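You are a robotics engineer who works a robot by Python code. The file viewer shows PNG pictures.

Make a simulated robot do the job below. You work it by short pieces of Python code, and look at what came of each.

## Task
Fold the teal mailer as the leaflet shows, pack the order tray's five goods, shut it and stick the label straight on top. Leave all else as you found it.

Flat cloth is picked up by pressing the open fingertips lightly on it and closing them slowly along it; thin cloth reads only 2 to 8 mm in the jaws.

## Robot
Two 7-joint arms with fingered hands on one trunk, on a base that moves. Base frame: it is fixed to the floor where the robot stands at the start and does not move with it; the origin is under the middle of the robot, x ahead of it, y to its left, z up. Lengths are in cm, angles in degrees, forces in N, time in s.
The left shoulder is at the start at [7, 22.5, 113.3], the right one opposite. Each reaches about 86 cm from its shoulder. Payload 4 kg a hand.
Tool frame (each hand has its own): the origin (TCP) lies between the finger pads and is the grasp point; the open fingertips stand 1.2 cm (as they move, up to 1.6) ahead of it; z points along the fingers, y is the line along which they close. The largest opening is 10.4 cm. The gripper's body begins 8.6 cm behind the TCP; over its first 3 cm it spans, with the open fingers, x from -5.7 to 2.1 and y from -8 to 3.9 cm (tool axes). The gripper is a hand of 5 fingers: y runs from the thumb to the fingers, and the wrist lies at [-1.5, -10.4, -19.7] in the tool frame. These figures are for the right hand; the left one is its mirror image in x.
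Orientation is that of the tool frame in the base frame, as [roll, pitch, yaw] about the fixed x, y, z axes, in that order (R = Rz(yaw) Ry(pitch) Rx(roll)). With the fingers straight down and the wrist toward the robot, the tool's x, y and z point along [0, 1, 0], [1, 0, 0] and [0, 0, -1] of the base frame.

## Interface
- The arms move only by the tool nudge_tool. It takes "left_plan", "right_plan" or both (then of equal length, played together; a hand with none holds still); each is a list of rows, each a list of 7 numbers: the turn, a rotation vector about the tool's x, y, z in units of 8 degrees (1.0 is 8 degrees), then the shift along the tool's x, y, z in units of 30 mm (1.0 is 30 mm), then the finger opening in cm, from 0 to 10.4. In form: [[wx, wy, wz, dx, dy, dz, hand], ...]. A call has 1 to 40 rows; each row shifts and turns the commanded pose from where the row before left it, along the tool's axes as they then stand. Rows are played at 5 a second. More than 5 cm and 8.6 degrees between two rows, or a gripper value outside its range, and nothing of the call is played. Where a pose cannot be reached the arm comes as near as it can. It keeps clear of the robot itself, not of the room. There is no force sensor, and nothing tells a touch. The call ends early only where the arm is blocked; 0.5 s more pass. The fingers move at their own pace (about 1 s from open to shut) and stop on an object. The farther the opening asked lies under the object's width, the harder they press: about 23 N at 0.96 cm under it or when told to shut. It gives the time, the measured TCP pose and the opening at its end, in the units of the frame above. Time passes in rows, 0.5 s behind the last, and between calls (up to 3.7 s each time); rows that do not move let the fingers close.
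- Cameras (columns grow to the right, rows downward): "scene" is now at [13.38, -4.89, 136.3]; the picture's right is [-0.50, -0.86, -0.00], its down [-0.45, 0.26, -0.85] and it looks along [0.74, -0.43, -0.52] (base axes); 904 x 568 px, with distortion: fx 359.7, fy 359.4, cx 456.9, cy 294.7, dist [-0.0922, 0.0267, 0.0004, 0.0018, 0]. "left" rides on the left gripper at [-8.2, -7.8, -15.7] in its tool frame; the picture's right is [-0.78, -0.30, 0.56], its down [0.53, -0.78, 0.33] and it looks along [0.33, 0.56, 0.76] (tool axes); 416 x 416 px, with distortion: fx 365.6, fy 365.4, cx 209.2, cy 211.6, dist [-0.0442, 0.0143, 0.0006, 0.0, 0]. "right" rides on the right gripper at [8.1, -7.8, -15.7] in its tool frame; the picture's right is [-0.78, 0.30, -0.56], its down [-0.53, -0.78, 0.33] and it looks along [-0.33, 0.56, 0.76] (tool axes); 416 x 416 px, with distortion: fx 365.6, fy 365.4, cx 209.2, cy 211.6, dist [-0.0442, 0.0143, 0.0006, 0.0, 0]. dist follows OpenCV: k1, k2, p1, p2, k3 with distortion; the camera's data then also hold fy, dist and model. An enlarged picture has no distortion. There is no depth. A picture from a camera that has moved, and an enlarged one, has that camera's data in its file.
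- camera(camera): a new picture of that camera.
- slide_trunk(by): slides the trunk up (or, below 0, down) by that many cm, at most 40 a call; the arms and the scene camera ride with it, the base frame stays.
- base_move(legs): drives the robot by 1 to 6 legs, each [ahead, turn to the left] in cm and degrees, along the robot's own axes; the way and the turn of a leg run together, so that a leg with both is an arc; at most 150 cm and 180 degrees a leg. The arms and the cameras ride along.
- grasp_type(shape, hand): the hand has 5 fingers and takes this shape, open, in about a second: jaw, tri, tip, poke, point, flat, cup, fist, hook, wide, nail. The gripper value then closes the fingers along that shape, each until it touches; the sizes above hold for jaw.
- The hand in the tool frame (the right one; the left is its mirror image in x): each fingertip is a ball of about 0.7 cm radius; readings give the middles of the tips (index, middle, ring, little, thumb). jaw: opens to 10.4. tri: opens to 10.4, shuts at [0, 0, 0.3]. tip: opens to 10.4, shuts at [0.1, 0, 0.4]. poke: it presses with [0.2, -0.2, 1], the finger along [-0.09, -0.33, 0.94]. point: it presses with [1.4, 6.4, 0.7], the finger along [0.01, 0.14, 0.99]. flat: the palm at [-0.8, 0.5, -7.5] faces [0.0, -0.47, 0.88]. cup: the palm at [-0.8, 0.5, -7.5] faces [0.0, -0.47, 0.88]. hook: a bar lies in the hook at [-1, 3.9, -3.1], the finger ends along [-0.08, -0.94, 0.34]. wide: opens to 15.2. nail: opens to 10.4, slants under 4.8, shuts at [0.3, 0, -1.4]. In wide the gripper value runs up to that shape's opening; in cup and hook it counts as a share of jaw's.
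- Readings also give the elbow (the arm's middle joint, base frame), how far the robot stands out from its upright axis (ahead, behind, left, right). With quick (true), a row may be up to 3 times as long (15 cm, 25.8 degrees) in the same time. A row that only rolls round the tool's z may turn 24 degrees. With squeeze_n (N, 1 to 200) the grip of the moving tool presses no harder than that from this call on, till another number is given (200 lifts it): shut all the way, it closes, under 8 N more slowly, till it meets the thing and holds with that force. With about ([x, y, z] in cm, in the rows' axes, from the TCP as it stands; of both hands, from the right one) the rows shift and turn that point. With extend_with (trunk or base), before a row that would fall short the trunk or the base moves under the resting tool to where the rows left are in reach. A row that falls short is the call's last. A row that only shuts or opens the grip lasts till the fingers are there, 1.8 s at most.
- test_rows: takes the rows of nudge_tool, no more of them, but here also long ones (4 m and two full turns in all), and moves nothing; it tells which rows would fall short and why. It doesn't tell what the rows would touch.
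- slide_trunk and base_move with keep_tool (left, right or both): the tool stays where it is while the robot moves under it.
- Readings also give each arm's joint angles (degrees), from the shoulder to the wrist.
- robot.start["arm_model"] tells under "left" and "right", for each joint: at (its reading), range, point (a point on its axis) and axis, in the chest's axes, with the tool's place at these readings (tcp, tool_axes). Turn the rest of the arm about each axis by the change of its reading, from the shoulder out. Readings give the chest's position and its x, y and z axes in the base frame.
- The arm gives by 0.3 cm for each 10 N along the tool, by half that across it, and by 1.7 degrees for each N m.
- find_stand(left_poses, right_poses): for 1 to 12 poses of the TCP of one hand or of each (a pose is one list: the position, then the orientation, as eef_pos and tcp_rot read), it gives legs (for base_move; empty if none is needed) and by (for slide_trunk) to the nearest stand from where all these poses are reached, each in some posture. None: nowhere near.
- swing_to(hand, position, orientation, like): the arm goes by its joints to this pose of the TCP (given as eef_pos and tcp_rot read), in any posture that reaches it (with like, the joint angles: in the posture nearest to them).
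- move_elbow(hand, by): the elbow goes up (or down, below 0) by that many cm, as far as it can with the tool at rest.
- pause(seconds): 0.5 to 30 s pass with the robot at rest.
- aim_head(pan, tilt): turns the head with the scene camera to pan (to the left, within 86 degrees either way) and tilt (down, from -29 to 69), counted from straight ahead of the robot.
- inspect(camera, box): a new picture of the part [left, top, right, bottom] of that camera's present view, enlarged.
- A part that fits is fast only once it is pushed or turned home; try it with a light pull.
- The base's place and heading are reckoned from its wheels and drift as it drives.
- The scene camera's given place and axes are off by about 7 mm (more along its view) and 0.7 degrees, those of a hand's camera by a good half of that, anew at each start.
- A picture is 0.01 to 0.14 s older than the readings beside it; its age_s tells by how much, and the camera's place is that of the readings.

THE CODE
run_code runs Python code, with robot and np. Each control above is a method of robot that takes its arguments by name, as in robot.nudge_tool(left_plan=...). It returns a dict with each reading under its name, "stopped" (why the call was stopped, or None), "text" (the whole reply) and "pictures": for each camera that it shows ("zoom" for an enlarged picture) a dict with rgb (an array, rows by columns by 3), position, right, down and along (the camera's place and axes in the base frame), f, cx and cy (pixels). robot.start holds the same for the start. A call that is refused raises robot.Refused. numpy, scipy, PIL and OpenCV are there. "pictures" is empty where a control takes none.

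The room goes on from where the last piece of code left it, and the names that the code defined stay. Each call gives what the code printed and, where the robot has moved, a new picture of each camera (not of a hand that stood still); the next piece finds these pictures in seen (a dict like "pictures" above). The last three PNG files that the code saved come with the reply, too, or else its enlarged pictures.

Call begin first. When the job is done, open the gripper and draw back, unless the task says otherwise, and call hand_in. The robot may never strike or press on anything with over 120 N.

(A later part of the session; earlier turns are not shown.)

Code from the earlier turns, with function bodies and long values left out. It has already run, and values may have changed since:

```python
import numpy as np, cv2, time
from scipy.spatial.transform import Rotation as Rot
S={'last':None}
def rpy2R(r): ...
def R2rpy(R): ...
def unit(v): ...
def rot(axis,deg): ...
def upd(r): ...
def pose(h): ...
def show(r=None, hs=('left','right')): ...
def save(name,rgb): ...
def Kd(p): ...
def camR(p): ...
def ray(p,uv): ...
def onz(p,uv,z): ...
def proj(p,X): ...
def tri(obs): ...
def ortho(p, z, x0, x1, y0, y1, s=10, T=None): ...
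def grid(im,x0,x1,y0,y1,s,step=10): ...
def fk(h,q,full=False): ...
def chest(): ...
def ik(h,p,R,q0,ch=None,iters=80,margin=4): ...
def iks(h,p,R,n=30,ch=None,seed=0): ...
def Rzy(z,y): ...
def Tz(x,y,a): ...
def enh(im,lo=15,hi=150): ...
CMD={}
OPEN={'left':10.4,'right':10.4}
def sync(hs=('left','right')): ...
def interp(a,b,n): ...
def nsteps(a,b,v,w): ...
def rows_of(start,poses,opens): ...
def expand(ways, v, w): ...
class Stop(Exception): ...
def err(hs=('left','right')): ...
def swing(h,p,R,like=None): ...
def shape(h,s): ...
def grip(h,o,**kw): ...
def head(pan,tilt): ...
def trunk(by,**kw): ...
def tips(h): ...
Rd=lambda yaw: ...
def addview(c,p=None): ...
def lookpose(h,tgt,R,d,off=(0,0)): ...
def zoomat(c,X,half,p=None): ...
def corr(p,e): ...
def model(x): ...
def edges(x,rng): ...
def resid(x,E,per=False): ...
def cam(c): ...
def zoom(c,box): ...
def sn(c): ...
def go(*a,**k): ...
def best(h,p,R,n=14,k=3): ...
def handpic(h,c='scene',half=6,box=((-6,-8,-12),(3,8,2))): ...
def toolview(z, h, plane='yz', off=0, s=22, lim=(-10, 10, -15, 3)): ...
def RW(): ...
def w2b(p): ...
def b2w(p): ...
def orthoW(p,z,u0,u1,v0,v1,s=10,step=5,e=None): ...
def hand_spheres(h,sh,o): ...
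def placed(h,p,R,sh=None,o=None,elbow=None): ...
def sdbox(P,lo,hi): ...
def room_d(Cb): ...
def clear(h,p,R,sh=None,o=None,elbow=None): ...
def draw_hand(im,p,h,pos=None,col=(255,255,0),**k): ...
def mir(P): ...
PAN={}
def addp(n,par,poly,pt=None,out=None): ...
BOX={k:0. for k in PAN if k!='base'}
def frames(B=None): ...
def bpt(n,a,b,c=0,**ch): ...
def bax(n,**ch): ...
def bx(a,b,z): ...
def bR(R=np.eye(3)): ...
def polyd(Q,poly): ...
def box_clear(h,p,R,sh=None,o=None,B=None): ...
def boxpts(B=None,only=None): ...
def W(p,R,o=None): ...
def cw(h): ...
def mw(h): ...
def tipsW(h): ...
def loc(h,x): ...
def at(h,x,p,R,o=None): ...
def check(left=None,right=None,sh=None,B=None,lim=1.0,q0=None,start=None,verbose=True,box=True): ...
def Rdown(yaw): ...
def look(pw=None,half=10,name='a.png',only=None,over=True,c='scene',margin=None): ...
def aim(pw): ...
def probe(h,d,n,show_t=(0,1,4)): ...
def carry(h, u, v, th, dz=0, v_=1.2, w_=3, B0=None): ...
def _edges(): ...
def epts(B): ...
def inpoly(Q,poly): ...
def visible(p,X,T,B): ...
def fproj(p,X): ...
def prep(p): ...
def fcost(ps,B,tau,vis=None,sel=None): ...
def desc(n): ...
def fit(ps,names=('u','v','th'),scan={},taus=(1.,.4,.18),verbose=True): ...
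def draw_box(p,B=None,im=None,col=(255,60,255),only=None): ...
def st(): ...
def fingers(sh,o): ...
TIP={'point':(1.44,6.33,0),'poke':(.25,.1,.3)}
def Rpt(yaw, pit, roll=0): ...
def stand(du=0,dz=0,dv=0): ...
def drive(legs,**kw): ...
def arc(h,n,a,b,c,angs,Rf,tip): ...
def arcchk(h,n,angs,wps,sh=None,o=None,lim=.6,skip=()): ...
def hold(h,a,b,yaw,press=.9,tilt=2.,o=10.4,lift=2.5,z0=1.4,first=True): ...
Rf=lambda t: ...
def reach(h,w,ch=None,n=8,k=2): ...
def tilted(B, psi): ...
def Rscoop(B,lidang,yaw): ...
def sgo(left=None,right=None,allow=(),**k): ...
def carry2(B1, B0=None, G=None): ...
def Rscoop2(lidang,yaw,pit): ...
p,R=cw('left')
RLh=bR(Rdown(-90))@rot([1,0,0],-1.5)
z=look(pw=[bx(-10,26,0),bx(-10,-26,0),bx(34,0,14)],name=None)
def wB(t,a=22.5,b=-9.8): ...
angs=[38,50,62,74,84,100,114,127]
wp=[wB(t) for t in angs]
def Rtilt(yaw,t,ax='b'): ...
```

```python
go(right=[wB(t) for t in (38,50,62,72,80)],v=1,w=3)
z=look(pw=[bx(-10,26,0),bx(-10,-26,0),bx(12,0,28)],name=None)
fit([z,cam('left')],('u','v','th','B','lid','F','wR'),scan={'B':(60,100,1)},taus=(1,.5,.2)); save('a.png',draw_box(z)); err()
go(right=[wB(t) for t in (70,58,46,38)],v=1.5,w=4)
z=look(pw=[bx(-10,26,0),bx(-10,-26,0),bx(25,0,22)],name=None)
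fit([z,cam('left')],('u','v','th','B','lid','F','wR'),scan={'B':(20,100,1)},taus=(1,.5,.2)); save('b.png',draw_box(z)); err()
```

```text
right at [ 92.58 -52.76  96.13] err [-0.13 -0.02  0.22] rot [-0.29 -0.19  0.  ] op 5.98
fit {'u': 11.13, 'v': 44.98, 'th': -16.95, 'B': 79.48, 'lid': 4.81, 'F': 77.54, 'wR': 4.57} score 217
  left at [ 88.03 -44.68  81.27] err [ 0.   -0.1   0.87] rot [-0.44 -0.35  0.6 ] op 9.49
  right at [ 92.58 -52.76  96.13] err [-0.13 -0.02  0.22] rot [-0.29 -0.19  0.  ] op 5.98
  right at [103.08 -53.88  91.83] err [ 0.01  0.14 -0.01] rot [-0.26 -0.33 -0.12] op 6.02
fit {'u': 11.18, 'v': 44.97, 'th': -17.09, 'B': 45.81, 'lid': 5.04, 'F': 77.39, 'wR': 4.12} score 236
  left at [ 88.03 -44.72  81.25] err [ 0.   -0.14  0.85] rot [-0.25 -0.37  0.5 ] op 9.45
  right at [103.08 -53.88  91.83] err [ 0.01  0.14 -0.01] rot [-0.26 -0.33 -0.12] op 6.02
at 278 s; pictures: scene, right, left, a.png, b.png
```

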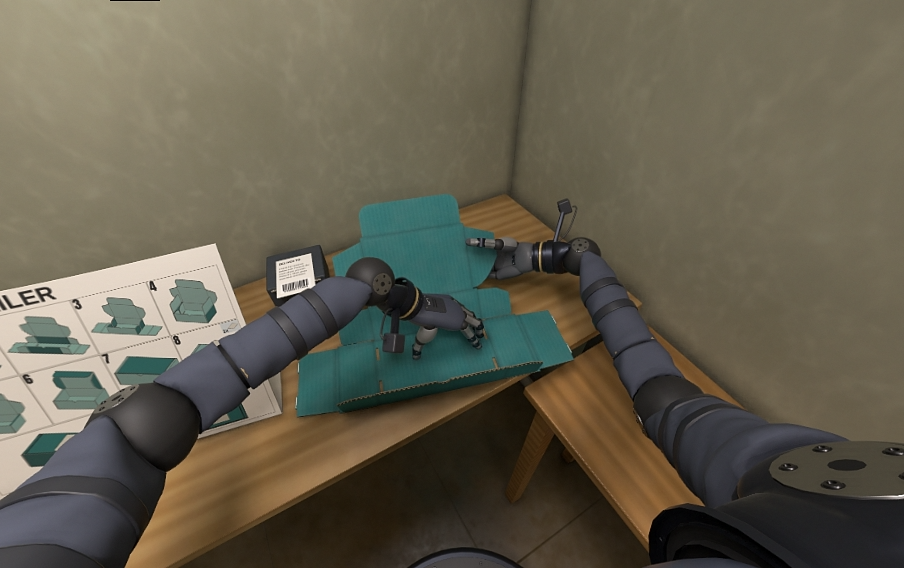

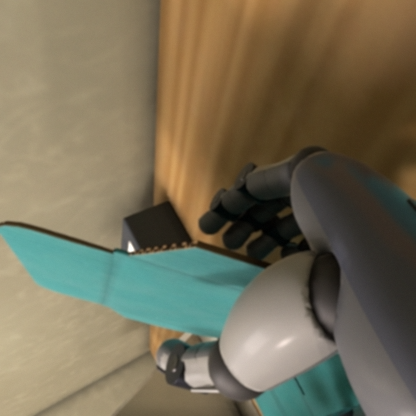

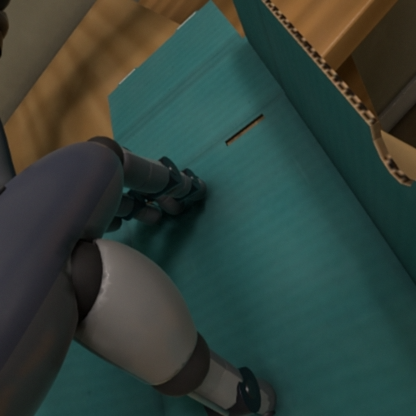

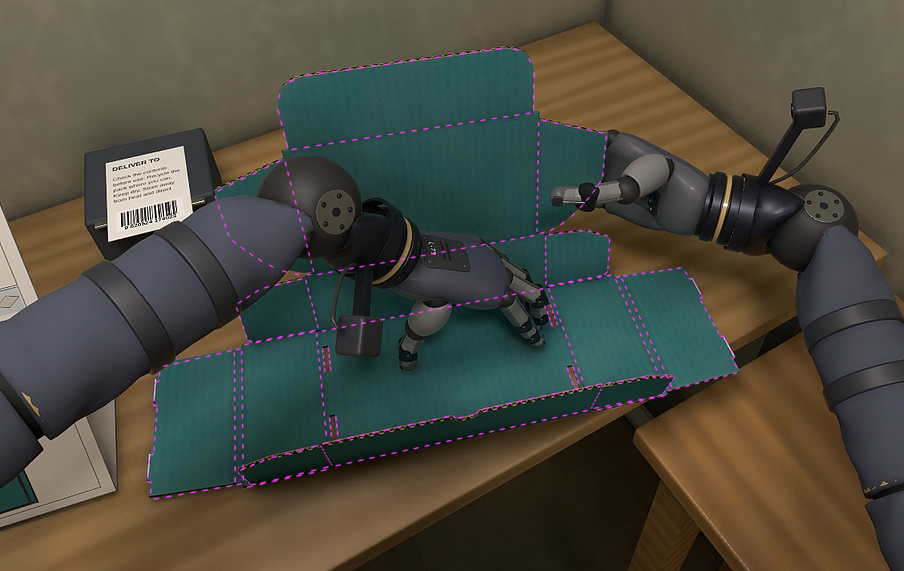

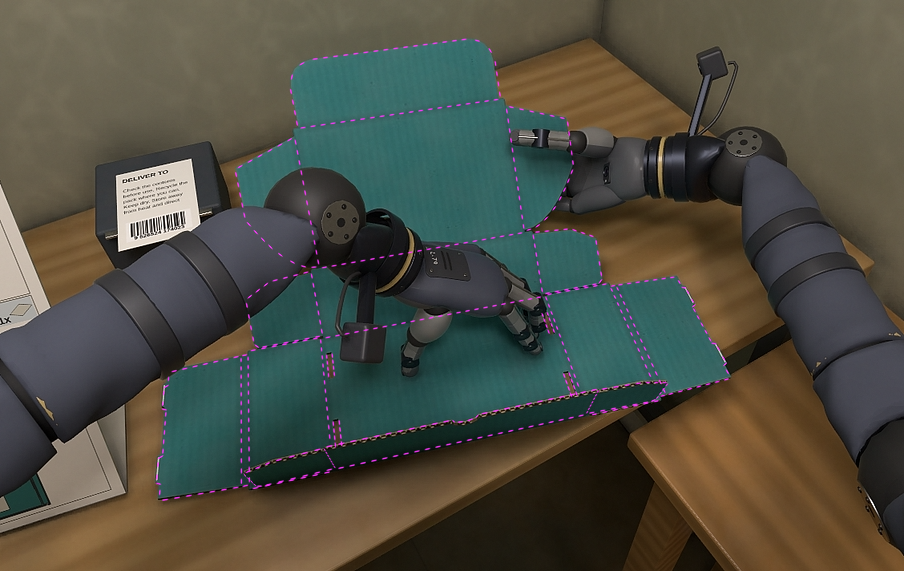

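```python
p,R=cw('left'); Rt=Rtilt(-90,45)
wp=[W(p+[0,0,3],R),at('left',(-.3,0,.25),bx(0.5,1,4.5),Rtilt(-90,25)),at('left',(-.3,0,.25),bx(-.7,1,3),Rt),at('left',(-.3,0,.25),bx(-.7,1,1.2),Rt)]
sgo(left=wp,v=1.5); print(tipsW('left'))
probe('left',(0,0,-.3),3,show_t=(0,4)); print(S['last']['left_fingertips'])
z=look(pw=[bx(-10,26,0),bx(-10,-26,0),bx(25,0,22)],name=None)
fit([z,cam('left')],('u','v','th','B','lid','F','wR'),scan={'F':(40,100,1)},taus=(1,.5,.2)); save('b.png',draw_box(z)); show()
```

```text
chk left n 10 ikerr 0.0 margin 26 {'table': (-0.2, 'indextip', 9), 'base': (-0.4, 'indextip', 9), 'F': (-0.9, 'palm', 9)}
  left at [ 85.96 -40.72  81.25] err [-0.24  0.07  0.09] rot [-0.5  -0.04  0.09] op 10.14
[[ 8.4  40.83 80.82]
 [ 9.49 40.37 81.81]
 [10.3  40.09 83.21]
 [10.15 40.39 85.71]
 [12.06 51.97 81.06]]
cmd [10.43 46.24 80.86] err [-0.16  0.11  0.27] rot [-0.9  0.3 -0. ] tipz [80.74 80.94] op 10.12
cmd [10.43 46.24 80.56] err [-0.15  0.16  0.52] rot [-1.3  0.1  0. ] tipz [80.66 80.85] op 9.76
cmd [10.43 46.24 80.26] err [-0.16  0.13  0.82] rot [-1.8 -0.  -0.1] tipz [80.72 80.9 ] op 9.62
[[-0.61, 5.8, 0.14], [1.11, 5.94, 0.39], [2.71, 5.98, 0.01], [4.32, 5.76, -1.92], [0.13, -5.99, 0.14]]
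fit {'u': 11.18, 'v': 44.96, 'th': -17.14, 'B': 45.65, 'lid': 4.89, 'F': 64.9, 'wR': 4.1} score 194
t 284.7 stopped: None base [37.49, -29.62, -0.2] chest [37.54, -29.8, 118.29]
  left [86.02, -40.69, 81.08] [177.6, -45.5, -5.3] open 9.62 jaw q [51.1, 20.3, -87.8, 103.3, 13.1, -40.6, -9.7] elb [69.53, 2.08, 98.39]
  right [103.0, -53.76, 91.88] [-71.0, -36.5, -25.5] open 6.02 jaw q [28.0, 26.4, -3.1, 65.5, 96.4, -64.3, 64.6] elb [60.26, -67.12, 93.0]
at 285 s; pictures: scene, left, b.png
```

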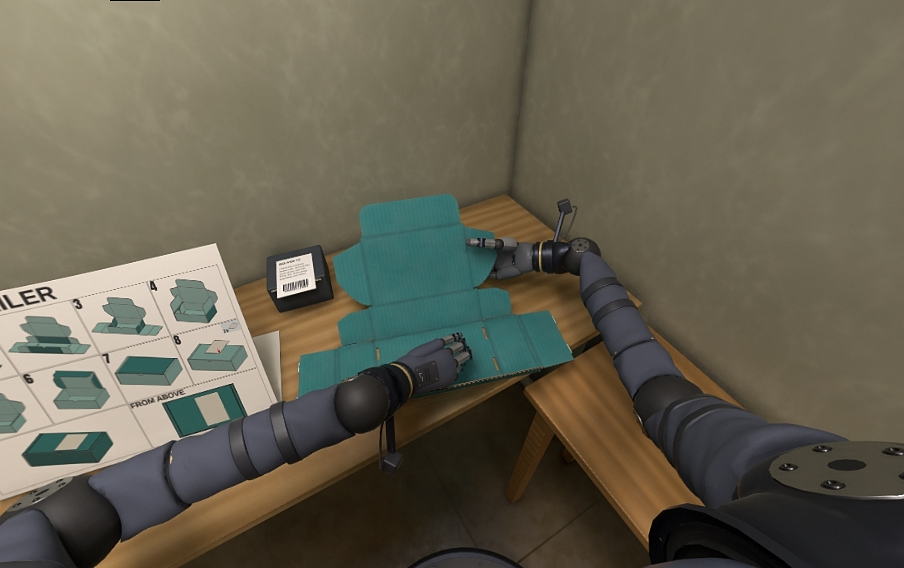

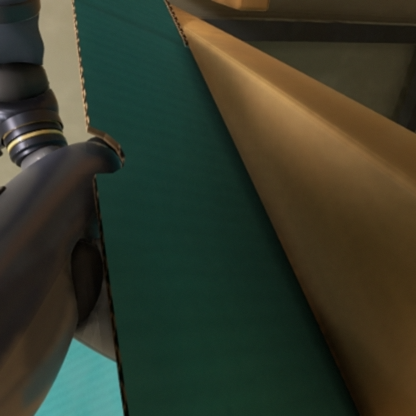

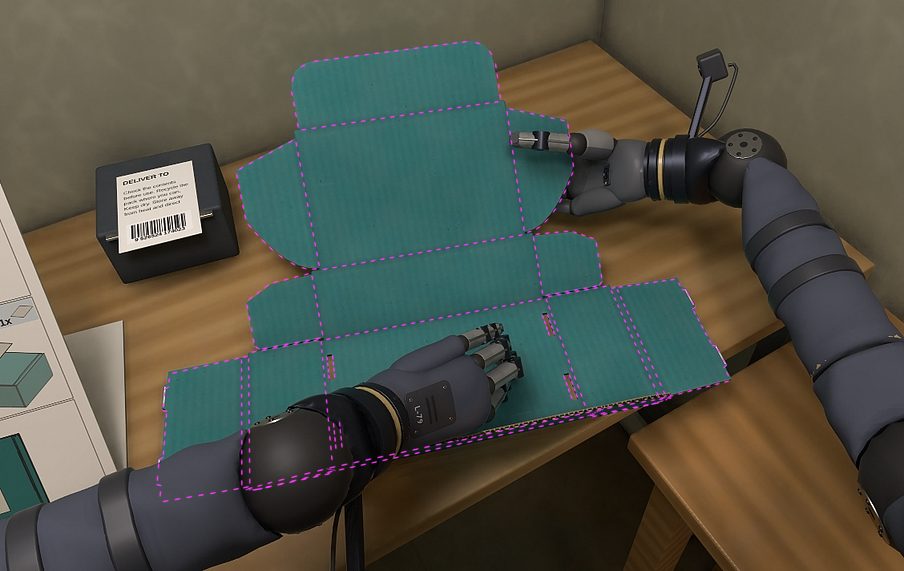

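```python
def wB(t,a=21.,b=-9.5):
    la=t+5-np.interp(t,[45,70,130],[5,14,18]); R=Rscoop2(la,np.interp(t,[30,90],[14,6]),-14)
    return at('right',(-2.2,3,0),bpt('lid',a-2.2,b,-.1,B=t,lid=5),R)
angs=[44,60,75,90,105,118,126]
wp=[wB(t) for t in angs]
arcchk('right','B',angs,wp,lim=1.0)
check(right=wp,box=False)
go(right=wp[:5],v=1,w=3)
z=look(pw=[bx(-10,26,0),bx(-10,-26,0),bx(-3,0,26)],name=None)
fit([z,cam('right')],('u','v','th','B','lid','wR'),scan={'B':(80,130,1),'lid':(-10,30,1)},taus=(1,.5,.2)); save('a.png',draw_box(z)); err()
```

```text
44 {'lid': (-0.0, 'ringtip'), 'wR': (0.1, 'index2')}
   60 {'lid': (-0.1, 'ringtip'), 'eBR': (1.0, 'little0'), 'wR': (-0.0, 'littletip')}
   75 {'lid': (-0.1, 'ringtip'), 'wR': (-0.2, 'littletip')}
   90 {'lid': (-0.1, 'ringtip'), 'wR': (-0.2, 'littletip')}
   105 {'lid': (-0.2, 'ringtip'), 'wR': (-0.2, 'littletip')}
   118 {'lid': (-0.2, 'littletip'), 'wR': (-0.3, 'littletip')}
   126 {'lid': (-0.2, 'littletip'), 'wR': (-0.3, 'littletip')}
 chk right n 14 ikerr 0.0 margin 30 {}
  right at [ 86.26 -52.23  93.29] err [-0.14  0.08 -0.02] rot [-0.07 -0.05 -0.06] op 6.03
fit {'u': 11.14, 'v': 44.97, 'th': -17.34, 'B': 106.98, 'lid': 3.87, 'wR': 4.98} score 174
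  left at [ 85.98 -41.01  81.44] err [-0.22 -0.22  1.18] rot [-2.03 -0.49 -0.31] op 9.15
  right at [ 86.26 -52.23  93.29] err [-0.14  0.08 -0.02] rot [-0.07 -0.05 -0.06] op 6.03
at 290 s; pictures: scene, right, left, a.png
```

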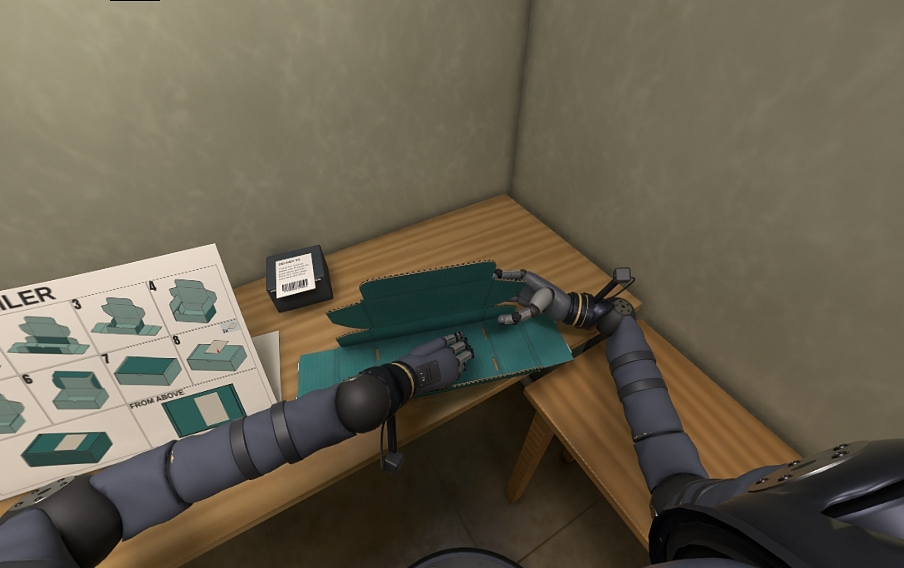

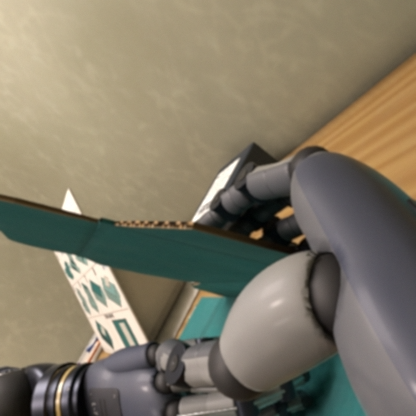

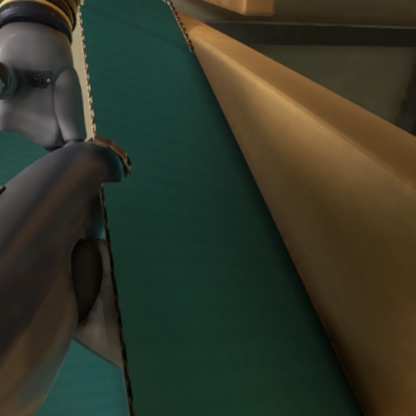

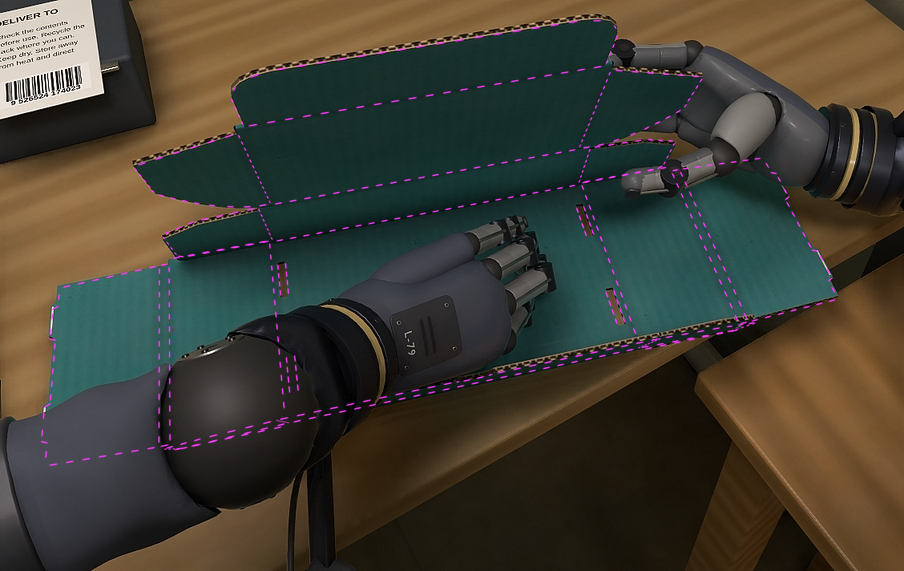

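```python
go(right=[wB(t) for t in (114,122)],v=.8,w=3)
z=look(pw=[bx(-10,26,0),bx(-10,-26,0),bx(-8,0,24)],name=None)
fit([z,cam('right')],('u','v','th','B','lid','wR','ry','z'),scan={'B':(100,140,1)},taus=(1,.5,.2)); save('a.png',draw_box(z)); err()
go(right=[wB(t) for t in (110,95,80,72)],v=1.5,w=4)
z=look(pw=[bx(-10,26,0),bx(-10,-26,0),bx(7,0,27)],name=None); BOX.update(ry=0,z=0)
fit([z,cam('right')],('u','v','th','B','lid','wR'),scan={'B':(60,110,1)},taus=(1,.5,.2)); save('b.png',draw_box(z)); err()
```

```text
right at [ 82.6  -51.78  91.06] err [-0.18  0.08  0.13] rot [-0.19 -0.14 -0.03] op 6.03
fit {'u': 11.17, 'v': 44.99, 'th': -17.19, 'B': 124.16, 'lid': 4.11, 'wR': 5.18, 'ry': 0.04, 'z': 0.04} score 149
  left at [ 85.97 -41.    81.43] err [-0.23 -0.21  1.17] rot [-1.95 -0.39 -0.43] op 9.14
  right at [ 82.6  -51.78  91.06] err [-0.18  0.08  0.13] rot [-0.19 -0.14 -0.03] op 6.03
  right at [ 94.18 -53.19  94.63] err [-0.22  0.16  0.02] rot [-0.14 -0.17  0.04] op 6.03
fit {'u': 11.09, 'v': 45.0, 'th': -16.95, 'B': 86.0, 'lid': 4.18, 'wR': 5.22} score 181
  left at [ 85.98 -41.    81.44] err [-0.22 -0.21  1.18] rot [-1.95 -0.39 -0.43] op 9.14
  right at [ 94.18 -53.19  94.63] err [-0.22  0.16  0.02] rot [-0.14 -0.17  0.04] op 6.03
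at 300 s; pictures: scene, right, a.png, b.png
```

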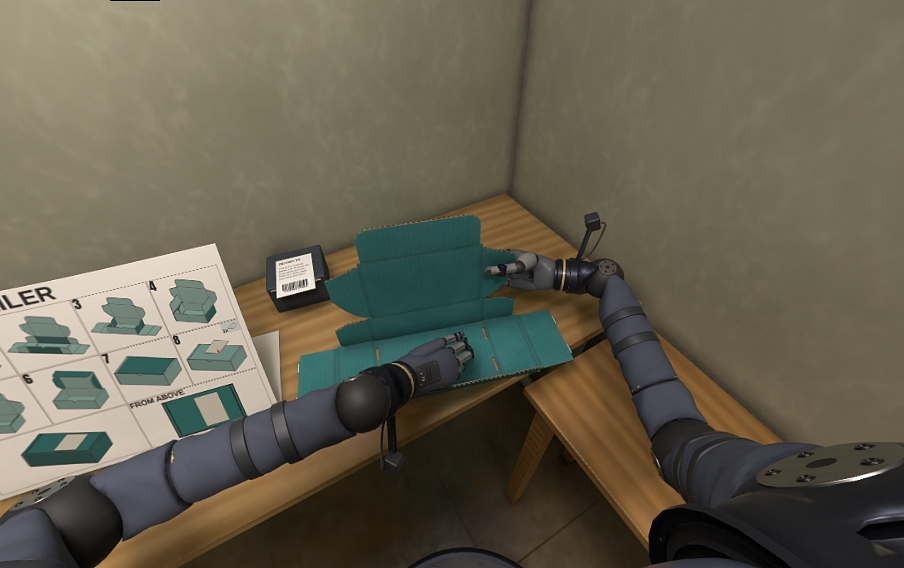

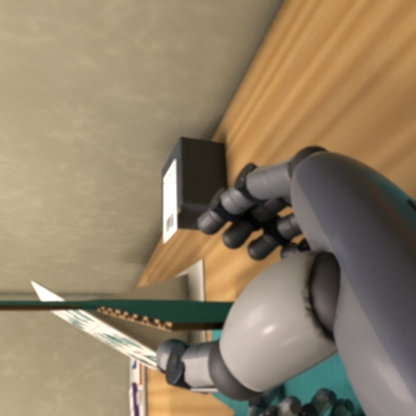

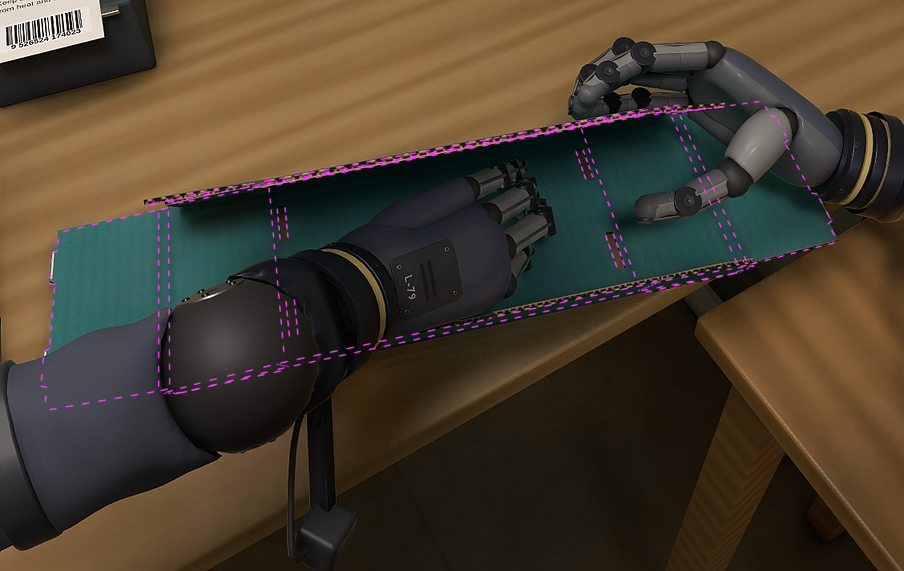

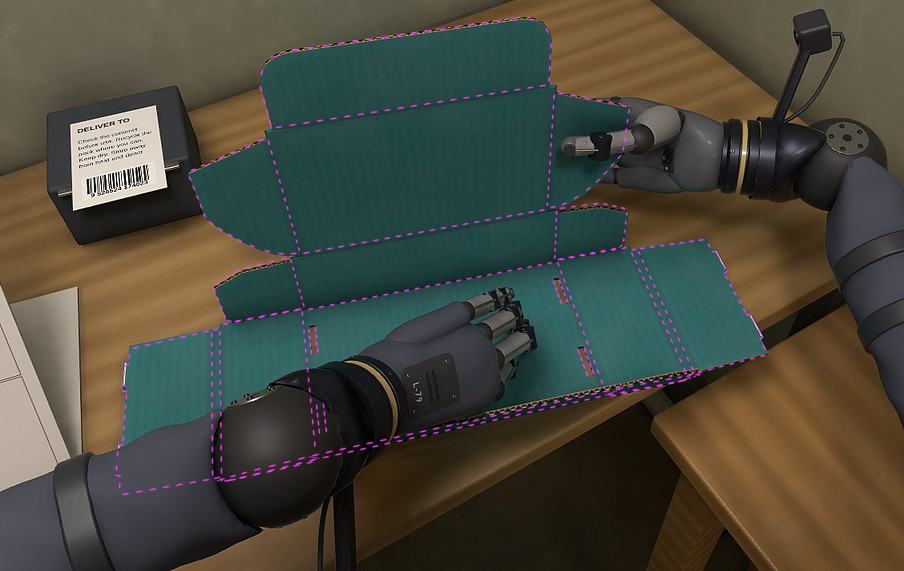

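```python
print({k:(round(x[0],1),x[1]) for k,x in box_clear('right',*pose('right')).items() if x[0]<2})
go(right=[wB(79)],v=1.5,w=4)
z=look(pw=[bx(-10,26,0),bx(-10,-26,0),bx(7,0,27)],name=None); fit([z,cam('right')],('u','v','th','B','lid','wR'),taus=(.5,.2))
if BOX['B']<87.5:
    go(right=[wB(t) for t in (95,110,118,124.5)],v=1,w=3)
    z=look(pw=[bx(-10,26,0),bx(-10,-26,0),bx(-8,0,24)],name=None); fit([z,cam('right')],('u','v','th','B','lid'),scan={'B':(100,140,1)},taus=(.5,.2))
    go(right=[wB(t) for t in (110,95,81)],v=1.5,w=4)
    z=look(pw=[bx(-10,26,0),bx(-10,-26,0),bx(7,0,27)],name=None); fit([z,cam('right')],('u','v','th','B','lid','wR'),scan={'B':(60,110,1)},taus=(.5,.2))
err(); print(S['last']['left_fingertips'])
```

```text
{'lid': (1.6, 'thumbtip'), 'eBR': (1.8, 'little0'), 'wR': (-0.4, 'thumb0')}
  right at [ 92.48 -52.98  94.57] err [-0.15  0.11 -0.14] rot [-0.08 -0.02 -0.28] op 6.03
fit {'u': 11.1, 'v': 45.01, 'th': -17.02, 'B': 87.58, 'lid': 2.57, 'wR': 5.08} score 196
  left at [ 85.97 -41.    81.44] err [-0.23 -0.21  1.18] rot [-1.95 -0.39 -0.43] op 9.15
  right at [ 92.48 -52.98  94.57] err [-0.15  0.11 -0.14] rot [-0.08 -0.02 -0.28] op 6.03
[[-0.61, 5.52, 0.37], [1.11, 5.94, 0.39], [2.71, 5.98, 0.01], [4.32, 5.76, -1.92], [-0.11, -5.72, 0.12]]
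at 303 s; pictures: scene, right, 343_zoom.png
```

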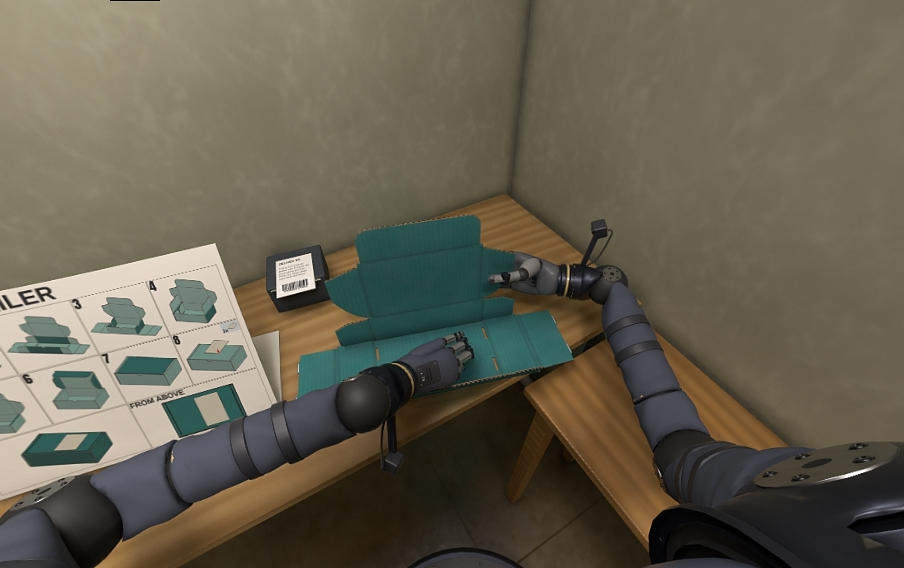

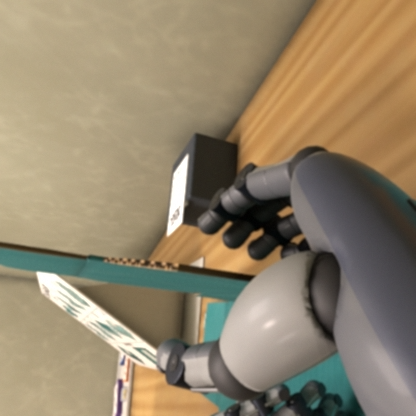

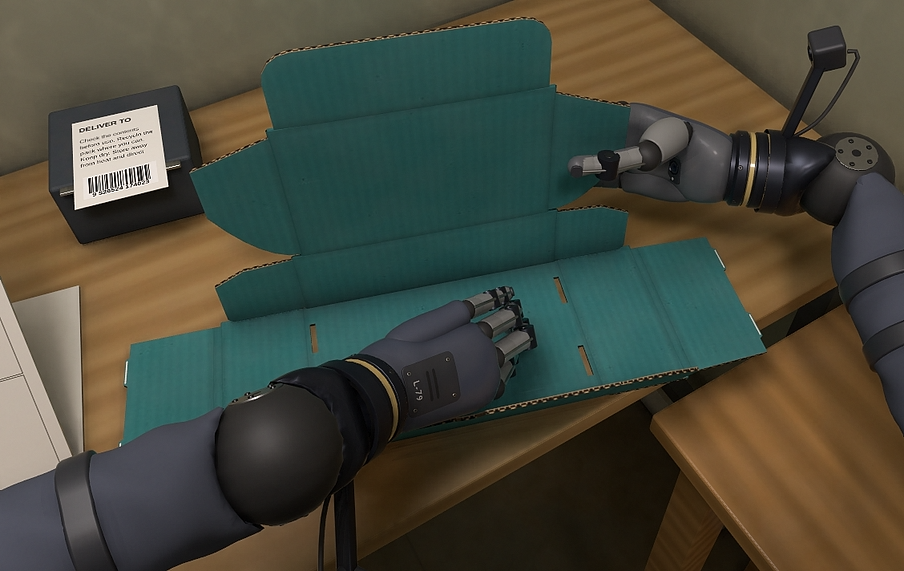

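```python
lib7=r'''
import itertools
def shoulder(h):
    c,C=chest(); return b2w(c+C@np.array([7,22.5 if h=='left' else -22.5,0]))
def elbow_guess(h,wr):
    sh=shoulder(h); d=wr-sh; L=np.linalg.norm(d,axis=-1,keepdims=True); n=d/L; Lc=np.clip(L,15,63.5)
    a=(33.1**2-31**2+Lc**2)/(2*Lc); rr=np.sqrt(np.maximum(33.1**2-a**2,0))
    pref=RW().T@chest()[1]@np.array([-.1,.8 if h=='left' else -.8,-.6]); e=pref-n*(n@pref)[...,None]; e/=np.linalg.norm(e,axis=-1,keepdims=True)
    return sh+n*a+e*rr,L[...,0]
def orient_cost(h,sh,o,tip,pt,Rs,B,touch=(),free=('indextip','index2'),want=1.0,other=True):
    C,r,N=hand_spheres(h,sh,o); N=np.array(N); K=len(Rs); P=np.einsum('kij,nj->kni',Rs,C-loc(h,tip))+pt; flat=P.reshape(-1,3); cost=np.zeros(K); mind=np.full(K,9.)
    isfree=np.isin(N,free); big=np.isin(N,('camera','wrist','cuff'))
    def add(d,w=want,mask=None):
        nonlocal cost,mind
        d=d.reshape(K,-1)-r-big*.8
        if mask is not None: d=np.where(mask,np.where(d<-.15,d+.15,9),d)
        m=d.min(1); mind=np.minimum(mind,m); cost+=np.maximum(0,w-m)**2*4+np.maximum(0,.25-m)*30
    for n,(R,t) in frames(B).items():
        Q=(flat-t)@R; poly=PAN[n]['poly']; d=sdbox(Q,poly.min(0)-[0,0,.001],poly.max(0)+[0,0,.001]); i=np.where(d<np.tile(r,K)+want+1)[0]
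        if len(i): d[i]=polyd(Q[i],poly)
        add(d-.08,mask=isfree if n in touch else None)
    for n,d in room_d(w2b(flat)).items(): add(d,w=(want if n=='table' else 3),mask=isfree if (n=='table' and 'table' in touch) else None)
    if other:
        oh='left' if h=='right' else 'right'; C2,r2,N2=placed(oh,*CMD[oh],elbow=np.array(S['last'][oh+'_elbow'])) if other is True else other; C2=b2w(C2)
        d=np.full(len(flat),99.)
        for c,rr in zip(C2,r2): d=np.minimum(d,np.linalg.norm(flat-c,axis=1)-rr)
        add(d-1,w=1.5)
    wr=P[:,list(N).index('wrist')]; el,L=elbow_guess(h,wr); ax=Rs@np.array([0,.602,.799]); fa=(wr-el)/np.linalg.norm(wr-el,axis=1,keepdims=True); j6=np.degrees(np.arccos(np.clip((ax*fa).sum(1),-1,1)))
    cost+=np.maximum(0,L-59)**2*.5+np.maximum(0,27-L)**2*.5+np.maximum(0,j6-80)**2*.01
    return cost,mind
def plan_push(h,sh,o,tip,steps,Rs,touch=(),free=('indextip','index2'),want=1.0,wrot=.004,bias=None,other=True,maxrot=30):
    # steps: list of (tip point, box state)
    Rs=np.array(Rs); Cs=[];Ms=[]
    for pt,B in steps:
        c,m=orient_cost(h,sh,o,tip,np.array(pt),Rs,B,touch,free,want,other); Cs.append(c+(0 if bias is None else bias)); Ms.append(m)
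    q=Rot.from_matrix(Rs).as_quat(); A=np.degrees(2*np.arccos(np.clip(np.abs(q@q.T),0,1))); Tc=wrot*A**2+(A>maxrot)*1e3
    acc=Cs[0]; bk=[]
    for c in Cs[1:]:
        M=acc[:,None]+Tc; bk.append(M.argmin(0)); acc=M.min(0)+c
    idx=[int(acc.argmin())]
    for b in bk[::-1]: idx.append(int(b[idx[-1]]))
    idx=idx[::-1]
    return idx,[round(float(m[i]),1) for m,i in zip(Ms,idx)],float(acc.min())
def ypr_grid(yaws,pits,rolls):
    G=list(itertools.product(yaws,pits,rolls)); return G,np.array([bR(Rpt(*g)) for g in G])
'''
open('lib7.py','w').write(lib7); exec(lib7)
p,R=cw('right'); sgo(right=[W(p-R[:,2]*9+[0,0,1],R)],v=2)
p,R=cw('left')
sgo(left=[W(p+[0,0,1.6],R),at('left',(-.3,0,.25),bx(0.3,1,4),Rtilt(-90,25)),at('left',(-.3,0,.25),bx(0,2.5,4),Rtilt(-90,5),10.4)],v=1.5)
z=look(pw=[bx(-10,26,0),bx(-10,-26,0),bx(7,0,27)],name=None); fit([z,cam('left')],('u','v','th','B','lid','F'),scan={'F':(40,110,1)},taus=(1,.5,.2)); save('a.png',draw_box(z))
```

```text
chk right n 5 ikerr 0.0 margin 34 {}
  right at [ 93.12 -61.74  93.98] err [-0.12  0.14  0.1 ] rot [-0.19 -0.08 -0.07] op 6.03
 chk left n 7 ikerr 0.0 margin 38 {'table': (0.5, 'indextip', 0), 'base': (0.3, 'indextip', 0)}
  left at [ 86.93 -39.32  84.22] err [-0.12  0.04 -0.  ] rot [0.11 0.09 0.13] op 9.9
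fit {'u': 11.14, 'v': 44.96, 'th': -17.06, 'B': 88.95, 'lid': 0.69, 'F': 67.31} score 230
at 308 s; pictures: scene, right, left, a.png
```

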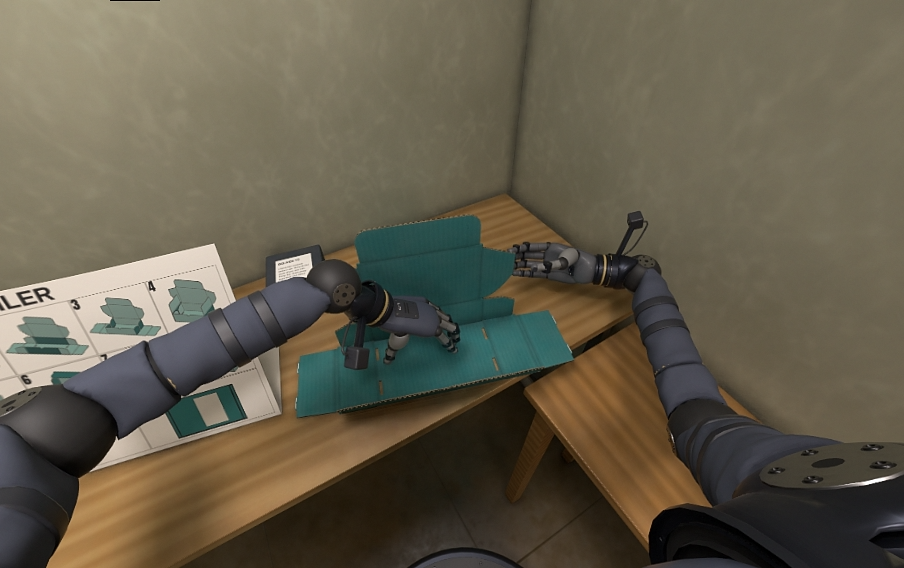

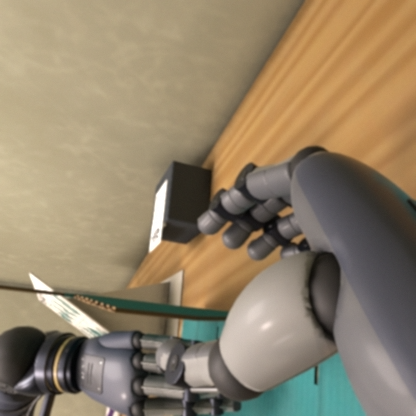

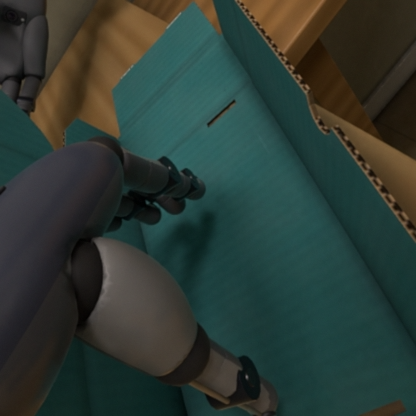

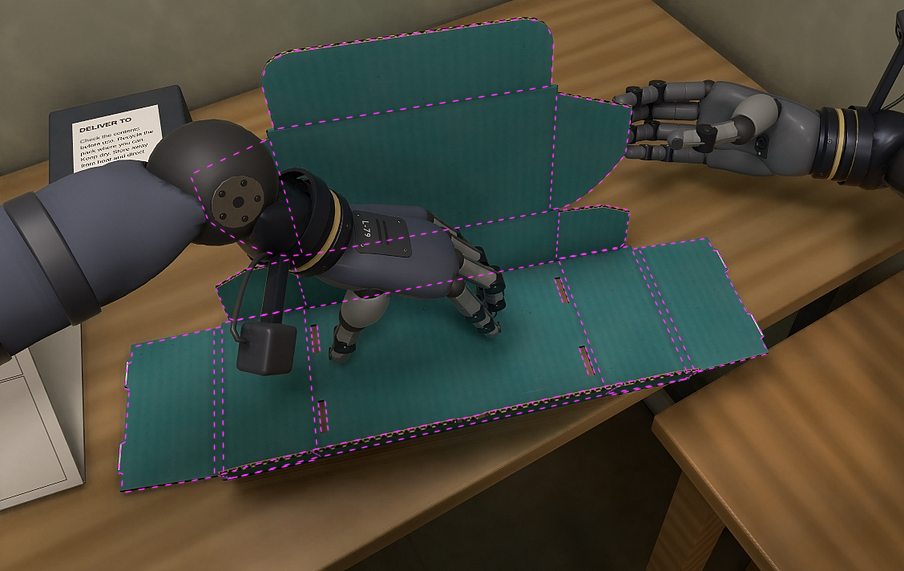

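```python
def hold(h,a,b,yaw,press=.9,tilt=1.5,lean=0,o=10.4,lift=2.5,z0=1.35,first=True):
    R=bR(rot([0,1,0],-lean)@Rdown(yaw))@rot([1,0,0],-tilt)
    p,R0=cw(h); wp=[W(p+[0,0,lift],R0)] if first else []
    sgo(**{h:wp+[at(h,(0,0,0),bx(a,b,z0+1.5),R,o),at(h,(0,0,0),bx(a,b,z0+.3),R)]},quiet=True,v=2.5)
    go(**{h:at(h,(0,0,0),bx(a,b,z0-press),R)},v=.5); print('  tipz',tipsW(h)[:,2])
hold('left',0.3,2.5,-90,press=1.0,lean=2,first=False)
shape('right','point'); OPEN['right']=0
Rf=lambda t: bR(Rpt(22,np.interp(t,[60,90,130],[42,48,58])))
angs=[55,70,85,100,112,121,126.5]
wF=arc('right','F',-12.5,-2.2,-.85,angs,Rf,TIP['point'])
arcchk('right','F',angs,wF,lim=1.0)
print({k:v for k,v in box_clear('left',*pose('left'),B=dict(BOX,F=126)).items() if v[0]<1})
p,R=cw('right')
pre=[W(p+[-6,-2,5],R),at('right',TIP['point'],bx(-13,-12,14),bR(Rpt(40,45))),at('right',TIP['point'],bx(-14,-2.2,7),Rf(60)),wF[0]]
sgo(right=pre); show()
```

```text
chk left n 2 ikerr 0.0 margin 36 {'table': (0.5, 'thumbtip', 1), 'base': (0.4, 'thumbtip', 1)}
  left at [ 87.64 -39.63  81.16] err [-0.09 -0.15  0.81] rot [-0.62 -0.13  0.44] op 10.23
  tipz [81.09 80.98 81.47 83.45 80.8 ]
right point open 0.01 tips [[1.39, 6.75, -0.15], [-1.04, -0.87, -5.26], [-2.53, -0.99, -5.87], [-3.72, -1.0, -6.2], [1.81, 3.41, -2.73]]
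   55 {'F': (0.2, 'indextip')}
   70 {'F': (0.2, 'indextip')}
   85 {'F': (0.1, 'indextip')}
   100 {'F': (0.1, 'indextip')}
   112 {'F': (0.1, 'indextip')}
   121 {'F': (0.1, 'indextip')}
   126.5 {'F': (0.1, 'indextip')}
{'base': (-0.08651022809887025, 'thumbtip')}
 chk right n 29 ikerr 0.0 margin 2 {'rightwall': (0.1, 'wrist', 4)}
Traceback (most recent call last):
  File "code65", line 16, in <module>
    sgo(right=pre); show()
    ~~~^^^^^^^^^^^
  File "code47", line 6, in sgo
    if n not in allow and n in m and m[n][0]<(0.8 if n!='table' else -0.6): raise Stop('room: %s %s %s'%(h,n,m[n]))
                                                                            ^^^^^^^^^^^^^^^^^^^^^^^^^^^^^^^^^^^^^^^
Stop: room: right rightwall (0.1, 'wrist', 4)
at 312 s; pictures: scene, right, left
```

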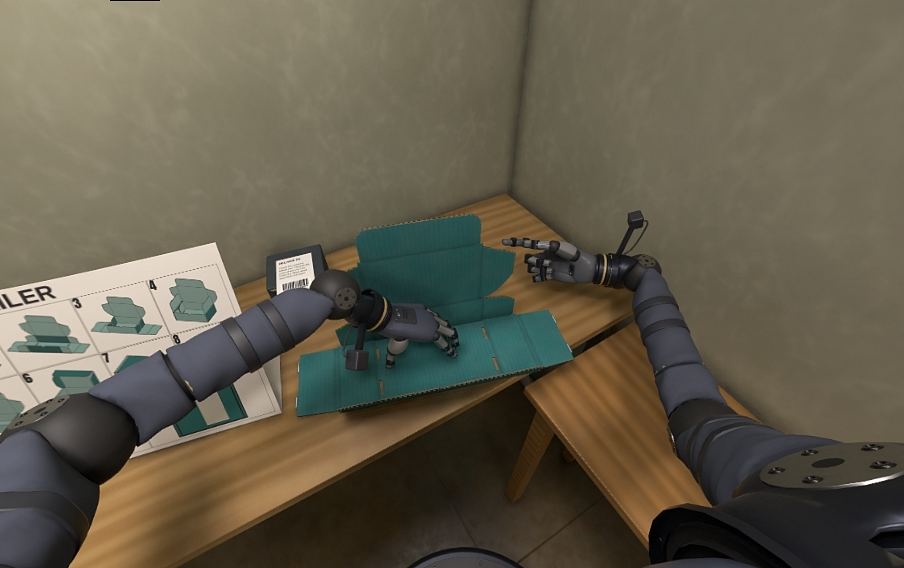

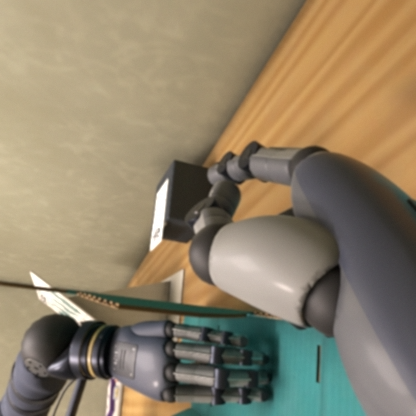

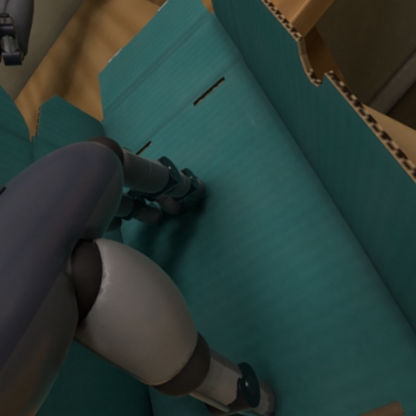

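```python
lib8=r'''
def path_clear(h,poses,sh,o,B=None,other=True):
    C,r,N=hand_spheres(h,sh,o); N=np.array(N); K=len(poses); big=np.isin(N,('camera','wrist','cuff'))
    P=np.array([b2w(C@R.T+p) for p,R in poses]); wr=P[:,list(N).index('wrist')]; el,L=elbow_guess(h,wr)
    ts=np.linspace(.2,1,5); P=np.concatenate([P,wr[:,None]+(el-wr)[:,None]*ts[None,:,None]],1); r=np.r_[r+big*.8,4.5+1.9*ts]
    flat=P.reshape(-1,3); m=np.full(K,9.); rt=np.tile(r,K)
    for n,(R,t) in frames(B).items():
        Q=(flat-t)@R; poly=PAN[n]['poly']; d=sdbox(Q,poly.min(0)-[0,0,.001],poly.max(0)+[0,0,.001]); i=np.where(d<rt+3)[0]
        if len(i): d[i]=polyd(Q[i],poly)
        m=np.minimum(m,(d-rt-.08).reshape(K,-1).min(1))
    for n,d in room_d(w2b(flat)).items(): m=np.minimum(m,(d-rt-(0 if n=='table' else 1)).reshape(K,-1).min(1))
    if other:
        oh='left' if h=='right' else 'right'; C2,r2,N2=placed(oh,*CMD[oh],elbow=np.array(S['last'][oh+'_elbow'])); C2=b2w(C2); d=np.full(len(flat),99.)
        for c,rr in zip(C2,r2): d=np.minimum(d,np.linalg.norm(flat-c,axis=1)-rr)
        m=np.minimum(m,(d-rt-1).reshape(K,-1).min(1))
    c=b2w(chest()[0]); d=np.hypot(flat[:,0]-c[0],flat[:,1]-c[1])-14-rt; m=np.minimum(m,d.reshape(K,-1)[:,:len(C)].min(1))
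    ax=np.array([RW().T@R@np.array([0,.602,.799]) for p,R in poses]); fa=(wr-el)/np.linalg.norm(wr-el,axis=1,keepdims=True); j6=np.degrees(np.arccos(np.clip((ax*fa).sum(1),-1,1)))
    return m,np.maximum(0,L-61)**2+np.maximum(0,25-L)**2+np.maximum(0,j6-100)**2*.02
def travel(h,goal,want=2.,n=120,run=True,seed=0,v=3.,w=7.,B=None):
    rs=np.random.RandomState(seed); a=CMD[h]; b=goal[:2]; sh=S['last'][h+'_shape']; o=max(OPEN[h],goal[2] or 0) if len(goal)>2 else OPEN[h]
    m0=path_clear(h,[a,b],sh,o,B)[0]; wl=np.array([1.5 if h=='left' else -1.5,-5,-10.])
    def build(x):
        p1=(a[0]+x[0:3],a[1]); p3=(b[0]+x[3:6],b[1]); Rm=Rot.from_rotvec(x[9:12]*.03).as_matrix()@interp(a,b,2)[0][1]
        p2=((p1[0]+a[1]@wl+p3[0]+b[1]@wl)/2-Rm@wl+x[6:9],Rm); return [p1,p2,p3,b]
    def cost(x):
        wp=build(x); ps=[]; c=a
        for k in wp: ps+=interp(c,k,nsteps(c,k,2.,10)); c=k
        m,pen=path_clear(h,ps,sh,o,B); P=np.array([p for p,R in ps]); s=np.cumsum(np.linalg.norm(np.diff(np.r_[[a[0]],P],axis=0),axis=1))
        need=np.minimum(want,np.minimum(m0[0]+.35*s,m0[1]+.35*(s[-1]-s)))
        return (np.maximum(0,need-m)**2).sum()*10+pen.sum()*.3+.02*s[-1]+.01*np.abs(x[9:]).sum(),float((need-m).max())
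    best=None
    for k,u,l in ((0,0,0),(3,0,0),(0,4,3),(4,3,5),(7,0,5),(0,9,3),(7,7,8)):
        x=np.r_[-a[1][:,2]*k+[0,0,u],-b[1][:,2]*k+[0,0,u],0,0,l,0,0,0]; c=cost(x)
        if best is None or c[0]<best[0][0]: best=(c,x)
    for i in range(n):
        if best[0][1]<.1 and best[0][0]<2.5: break
        x=best[1]+rs.randn(12)*rs.choice([1.,2.5,5.])*(rs.rand(12)<.4)*np.r_[np.ones(6),1.5,1.5,1.5,2,2,2]; c=cost(x)
        if c[0]<best[0][0]: best=(c,x)
    wp=[(p,R,None) for p,R in build(best[1])]
    if len(goal)>2 and goal[2] is not None: wp[1]=wp[1][:2]+(goal[2],)
    print(' travel',h,'cost %.1f lack %.1f'%best[0],'ends',m0)
    if best[0][1]>1.2: raise Stop('no clear way')
    if run: return sgo(**{h:wp},v=v,w=w,verbose=False)
    return wp
'''
open('lib8.py','w').write(lib8); exec(lib8)
t=time.time(); travel('right',wF[0]); print(time.time()-t); show()
```

```text
travel right cost 1.9 lack 0.2 ends [0.3  1.32]
  right at [ 72.36 -45.36  79.36] err [-0.05 -0.06  0.05] rot [-0.33 -0.3  -0.24] op 9.61
11.445405006408691
t 320.4 stopped: None base [37.49, -29.62, -0.2] chest [37.45, -29.86, 118.27]
  left [87.55, -39.48, 81.26] [178.3, -2.1, -6.7] open 9.67 jaw q [65.7, 13.2, -85.3, 76.3, 91.1, -51.3, -43.4] elb [74.59, -2.01, 104.79]
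  right [72.36, -45.36, 79.36] [131.8, 0.4, 104.9] open 9.61 point q [-45.0, 13.0, -8.4, 122.6, -2.0, 8.9, 4.7] elb [23.39, -59.81, 94.05]
at 320 s; pictures: scene, right
```

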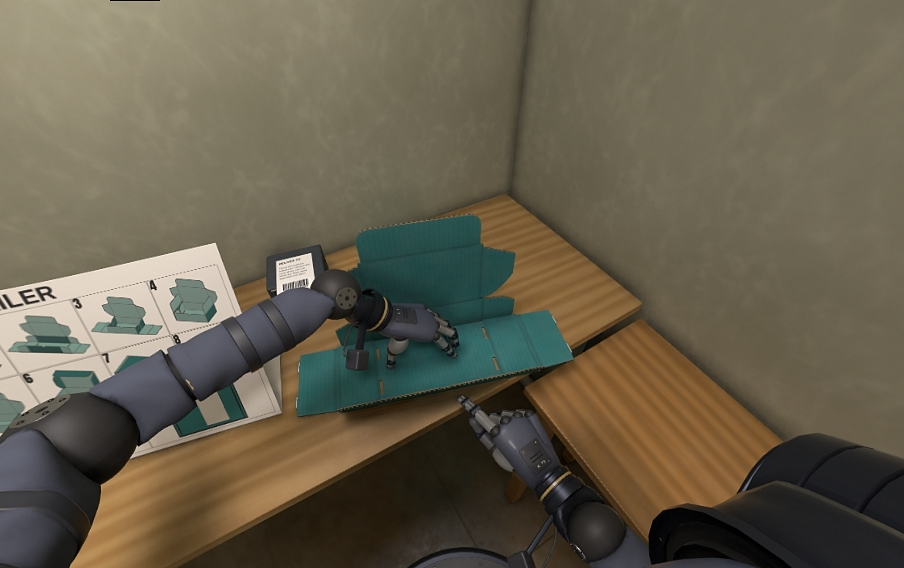

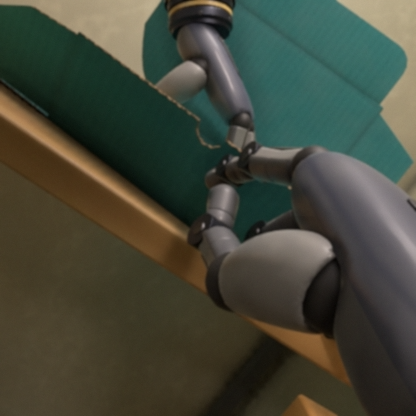

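```python
ALL=lambda: [bx(-10,26,0),bx(-10,-26,0),bx(7,0,27),bx(7,26,0),bx(7,-26,0)]
LOW=lambda: [bx(-10,26,0),bx(-10,-26,0),bx(7,0,10),bx(7,26,0),bx(7,-26,0)]
go(right=wF[1:],v=.9,w=4)
z=look(pw=LOW(),name=None); fit([z,cam('right')],('u','v','th','F'),scan={'F':(100,140,1)},taus=(.5,.2))
go(right=wF[-2:0:-1],v=1.5,w=5)
z=look(pw=LOW(),name=None); fit([z,cam('left'),cam('right')],('u','v','th','F','B','eFL','eFR'),scan={'F':(60,110,1)},taus=(.5,.2)); save('a.png',draw_box(z))
```

```text
right at [ 77.47 -46.37  81.62] err [-0.28 -0.01  0.12] rot [-0.42 -0.35  0.16] op 0.0
fit {'u': 11.21, 'v': 44.91, 'th': -16.59, 'F': 125.4} score 189
  right at [ 73.26 -45.32  80.47] err [-0.15  0.17  0.15] rot [-0.14 -0.24 -0.24] op 9.62
fit {'u': 11.14, 'v': 44.88, 'th': -16.46, 'F': 88.71, 'B': 88.76, 'eFL': 1.75, 'eFR': -0.84} score 240
at 328 s; pictures: scene, right, a.png
```

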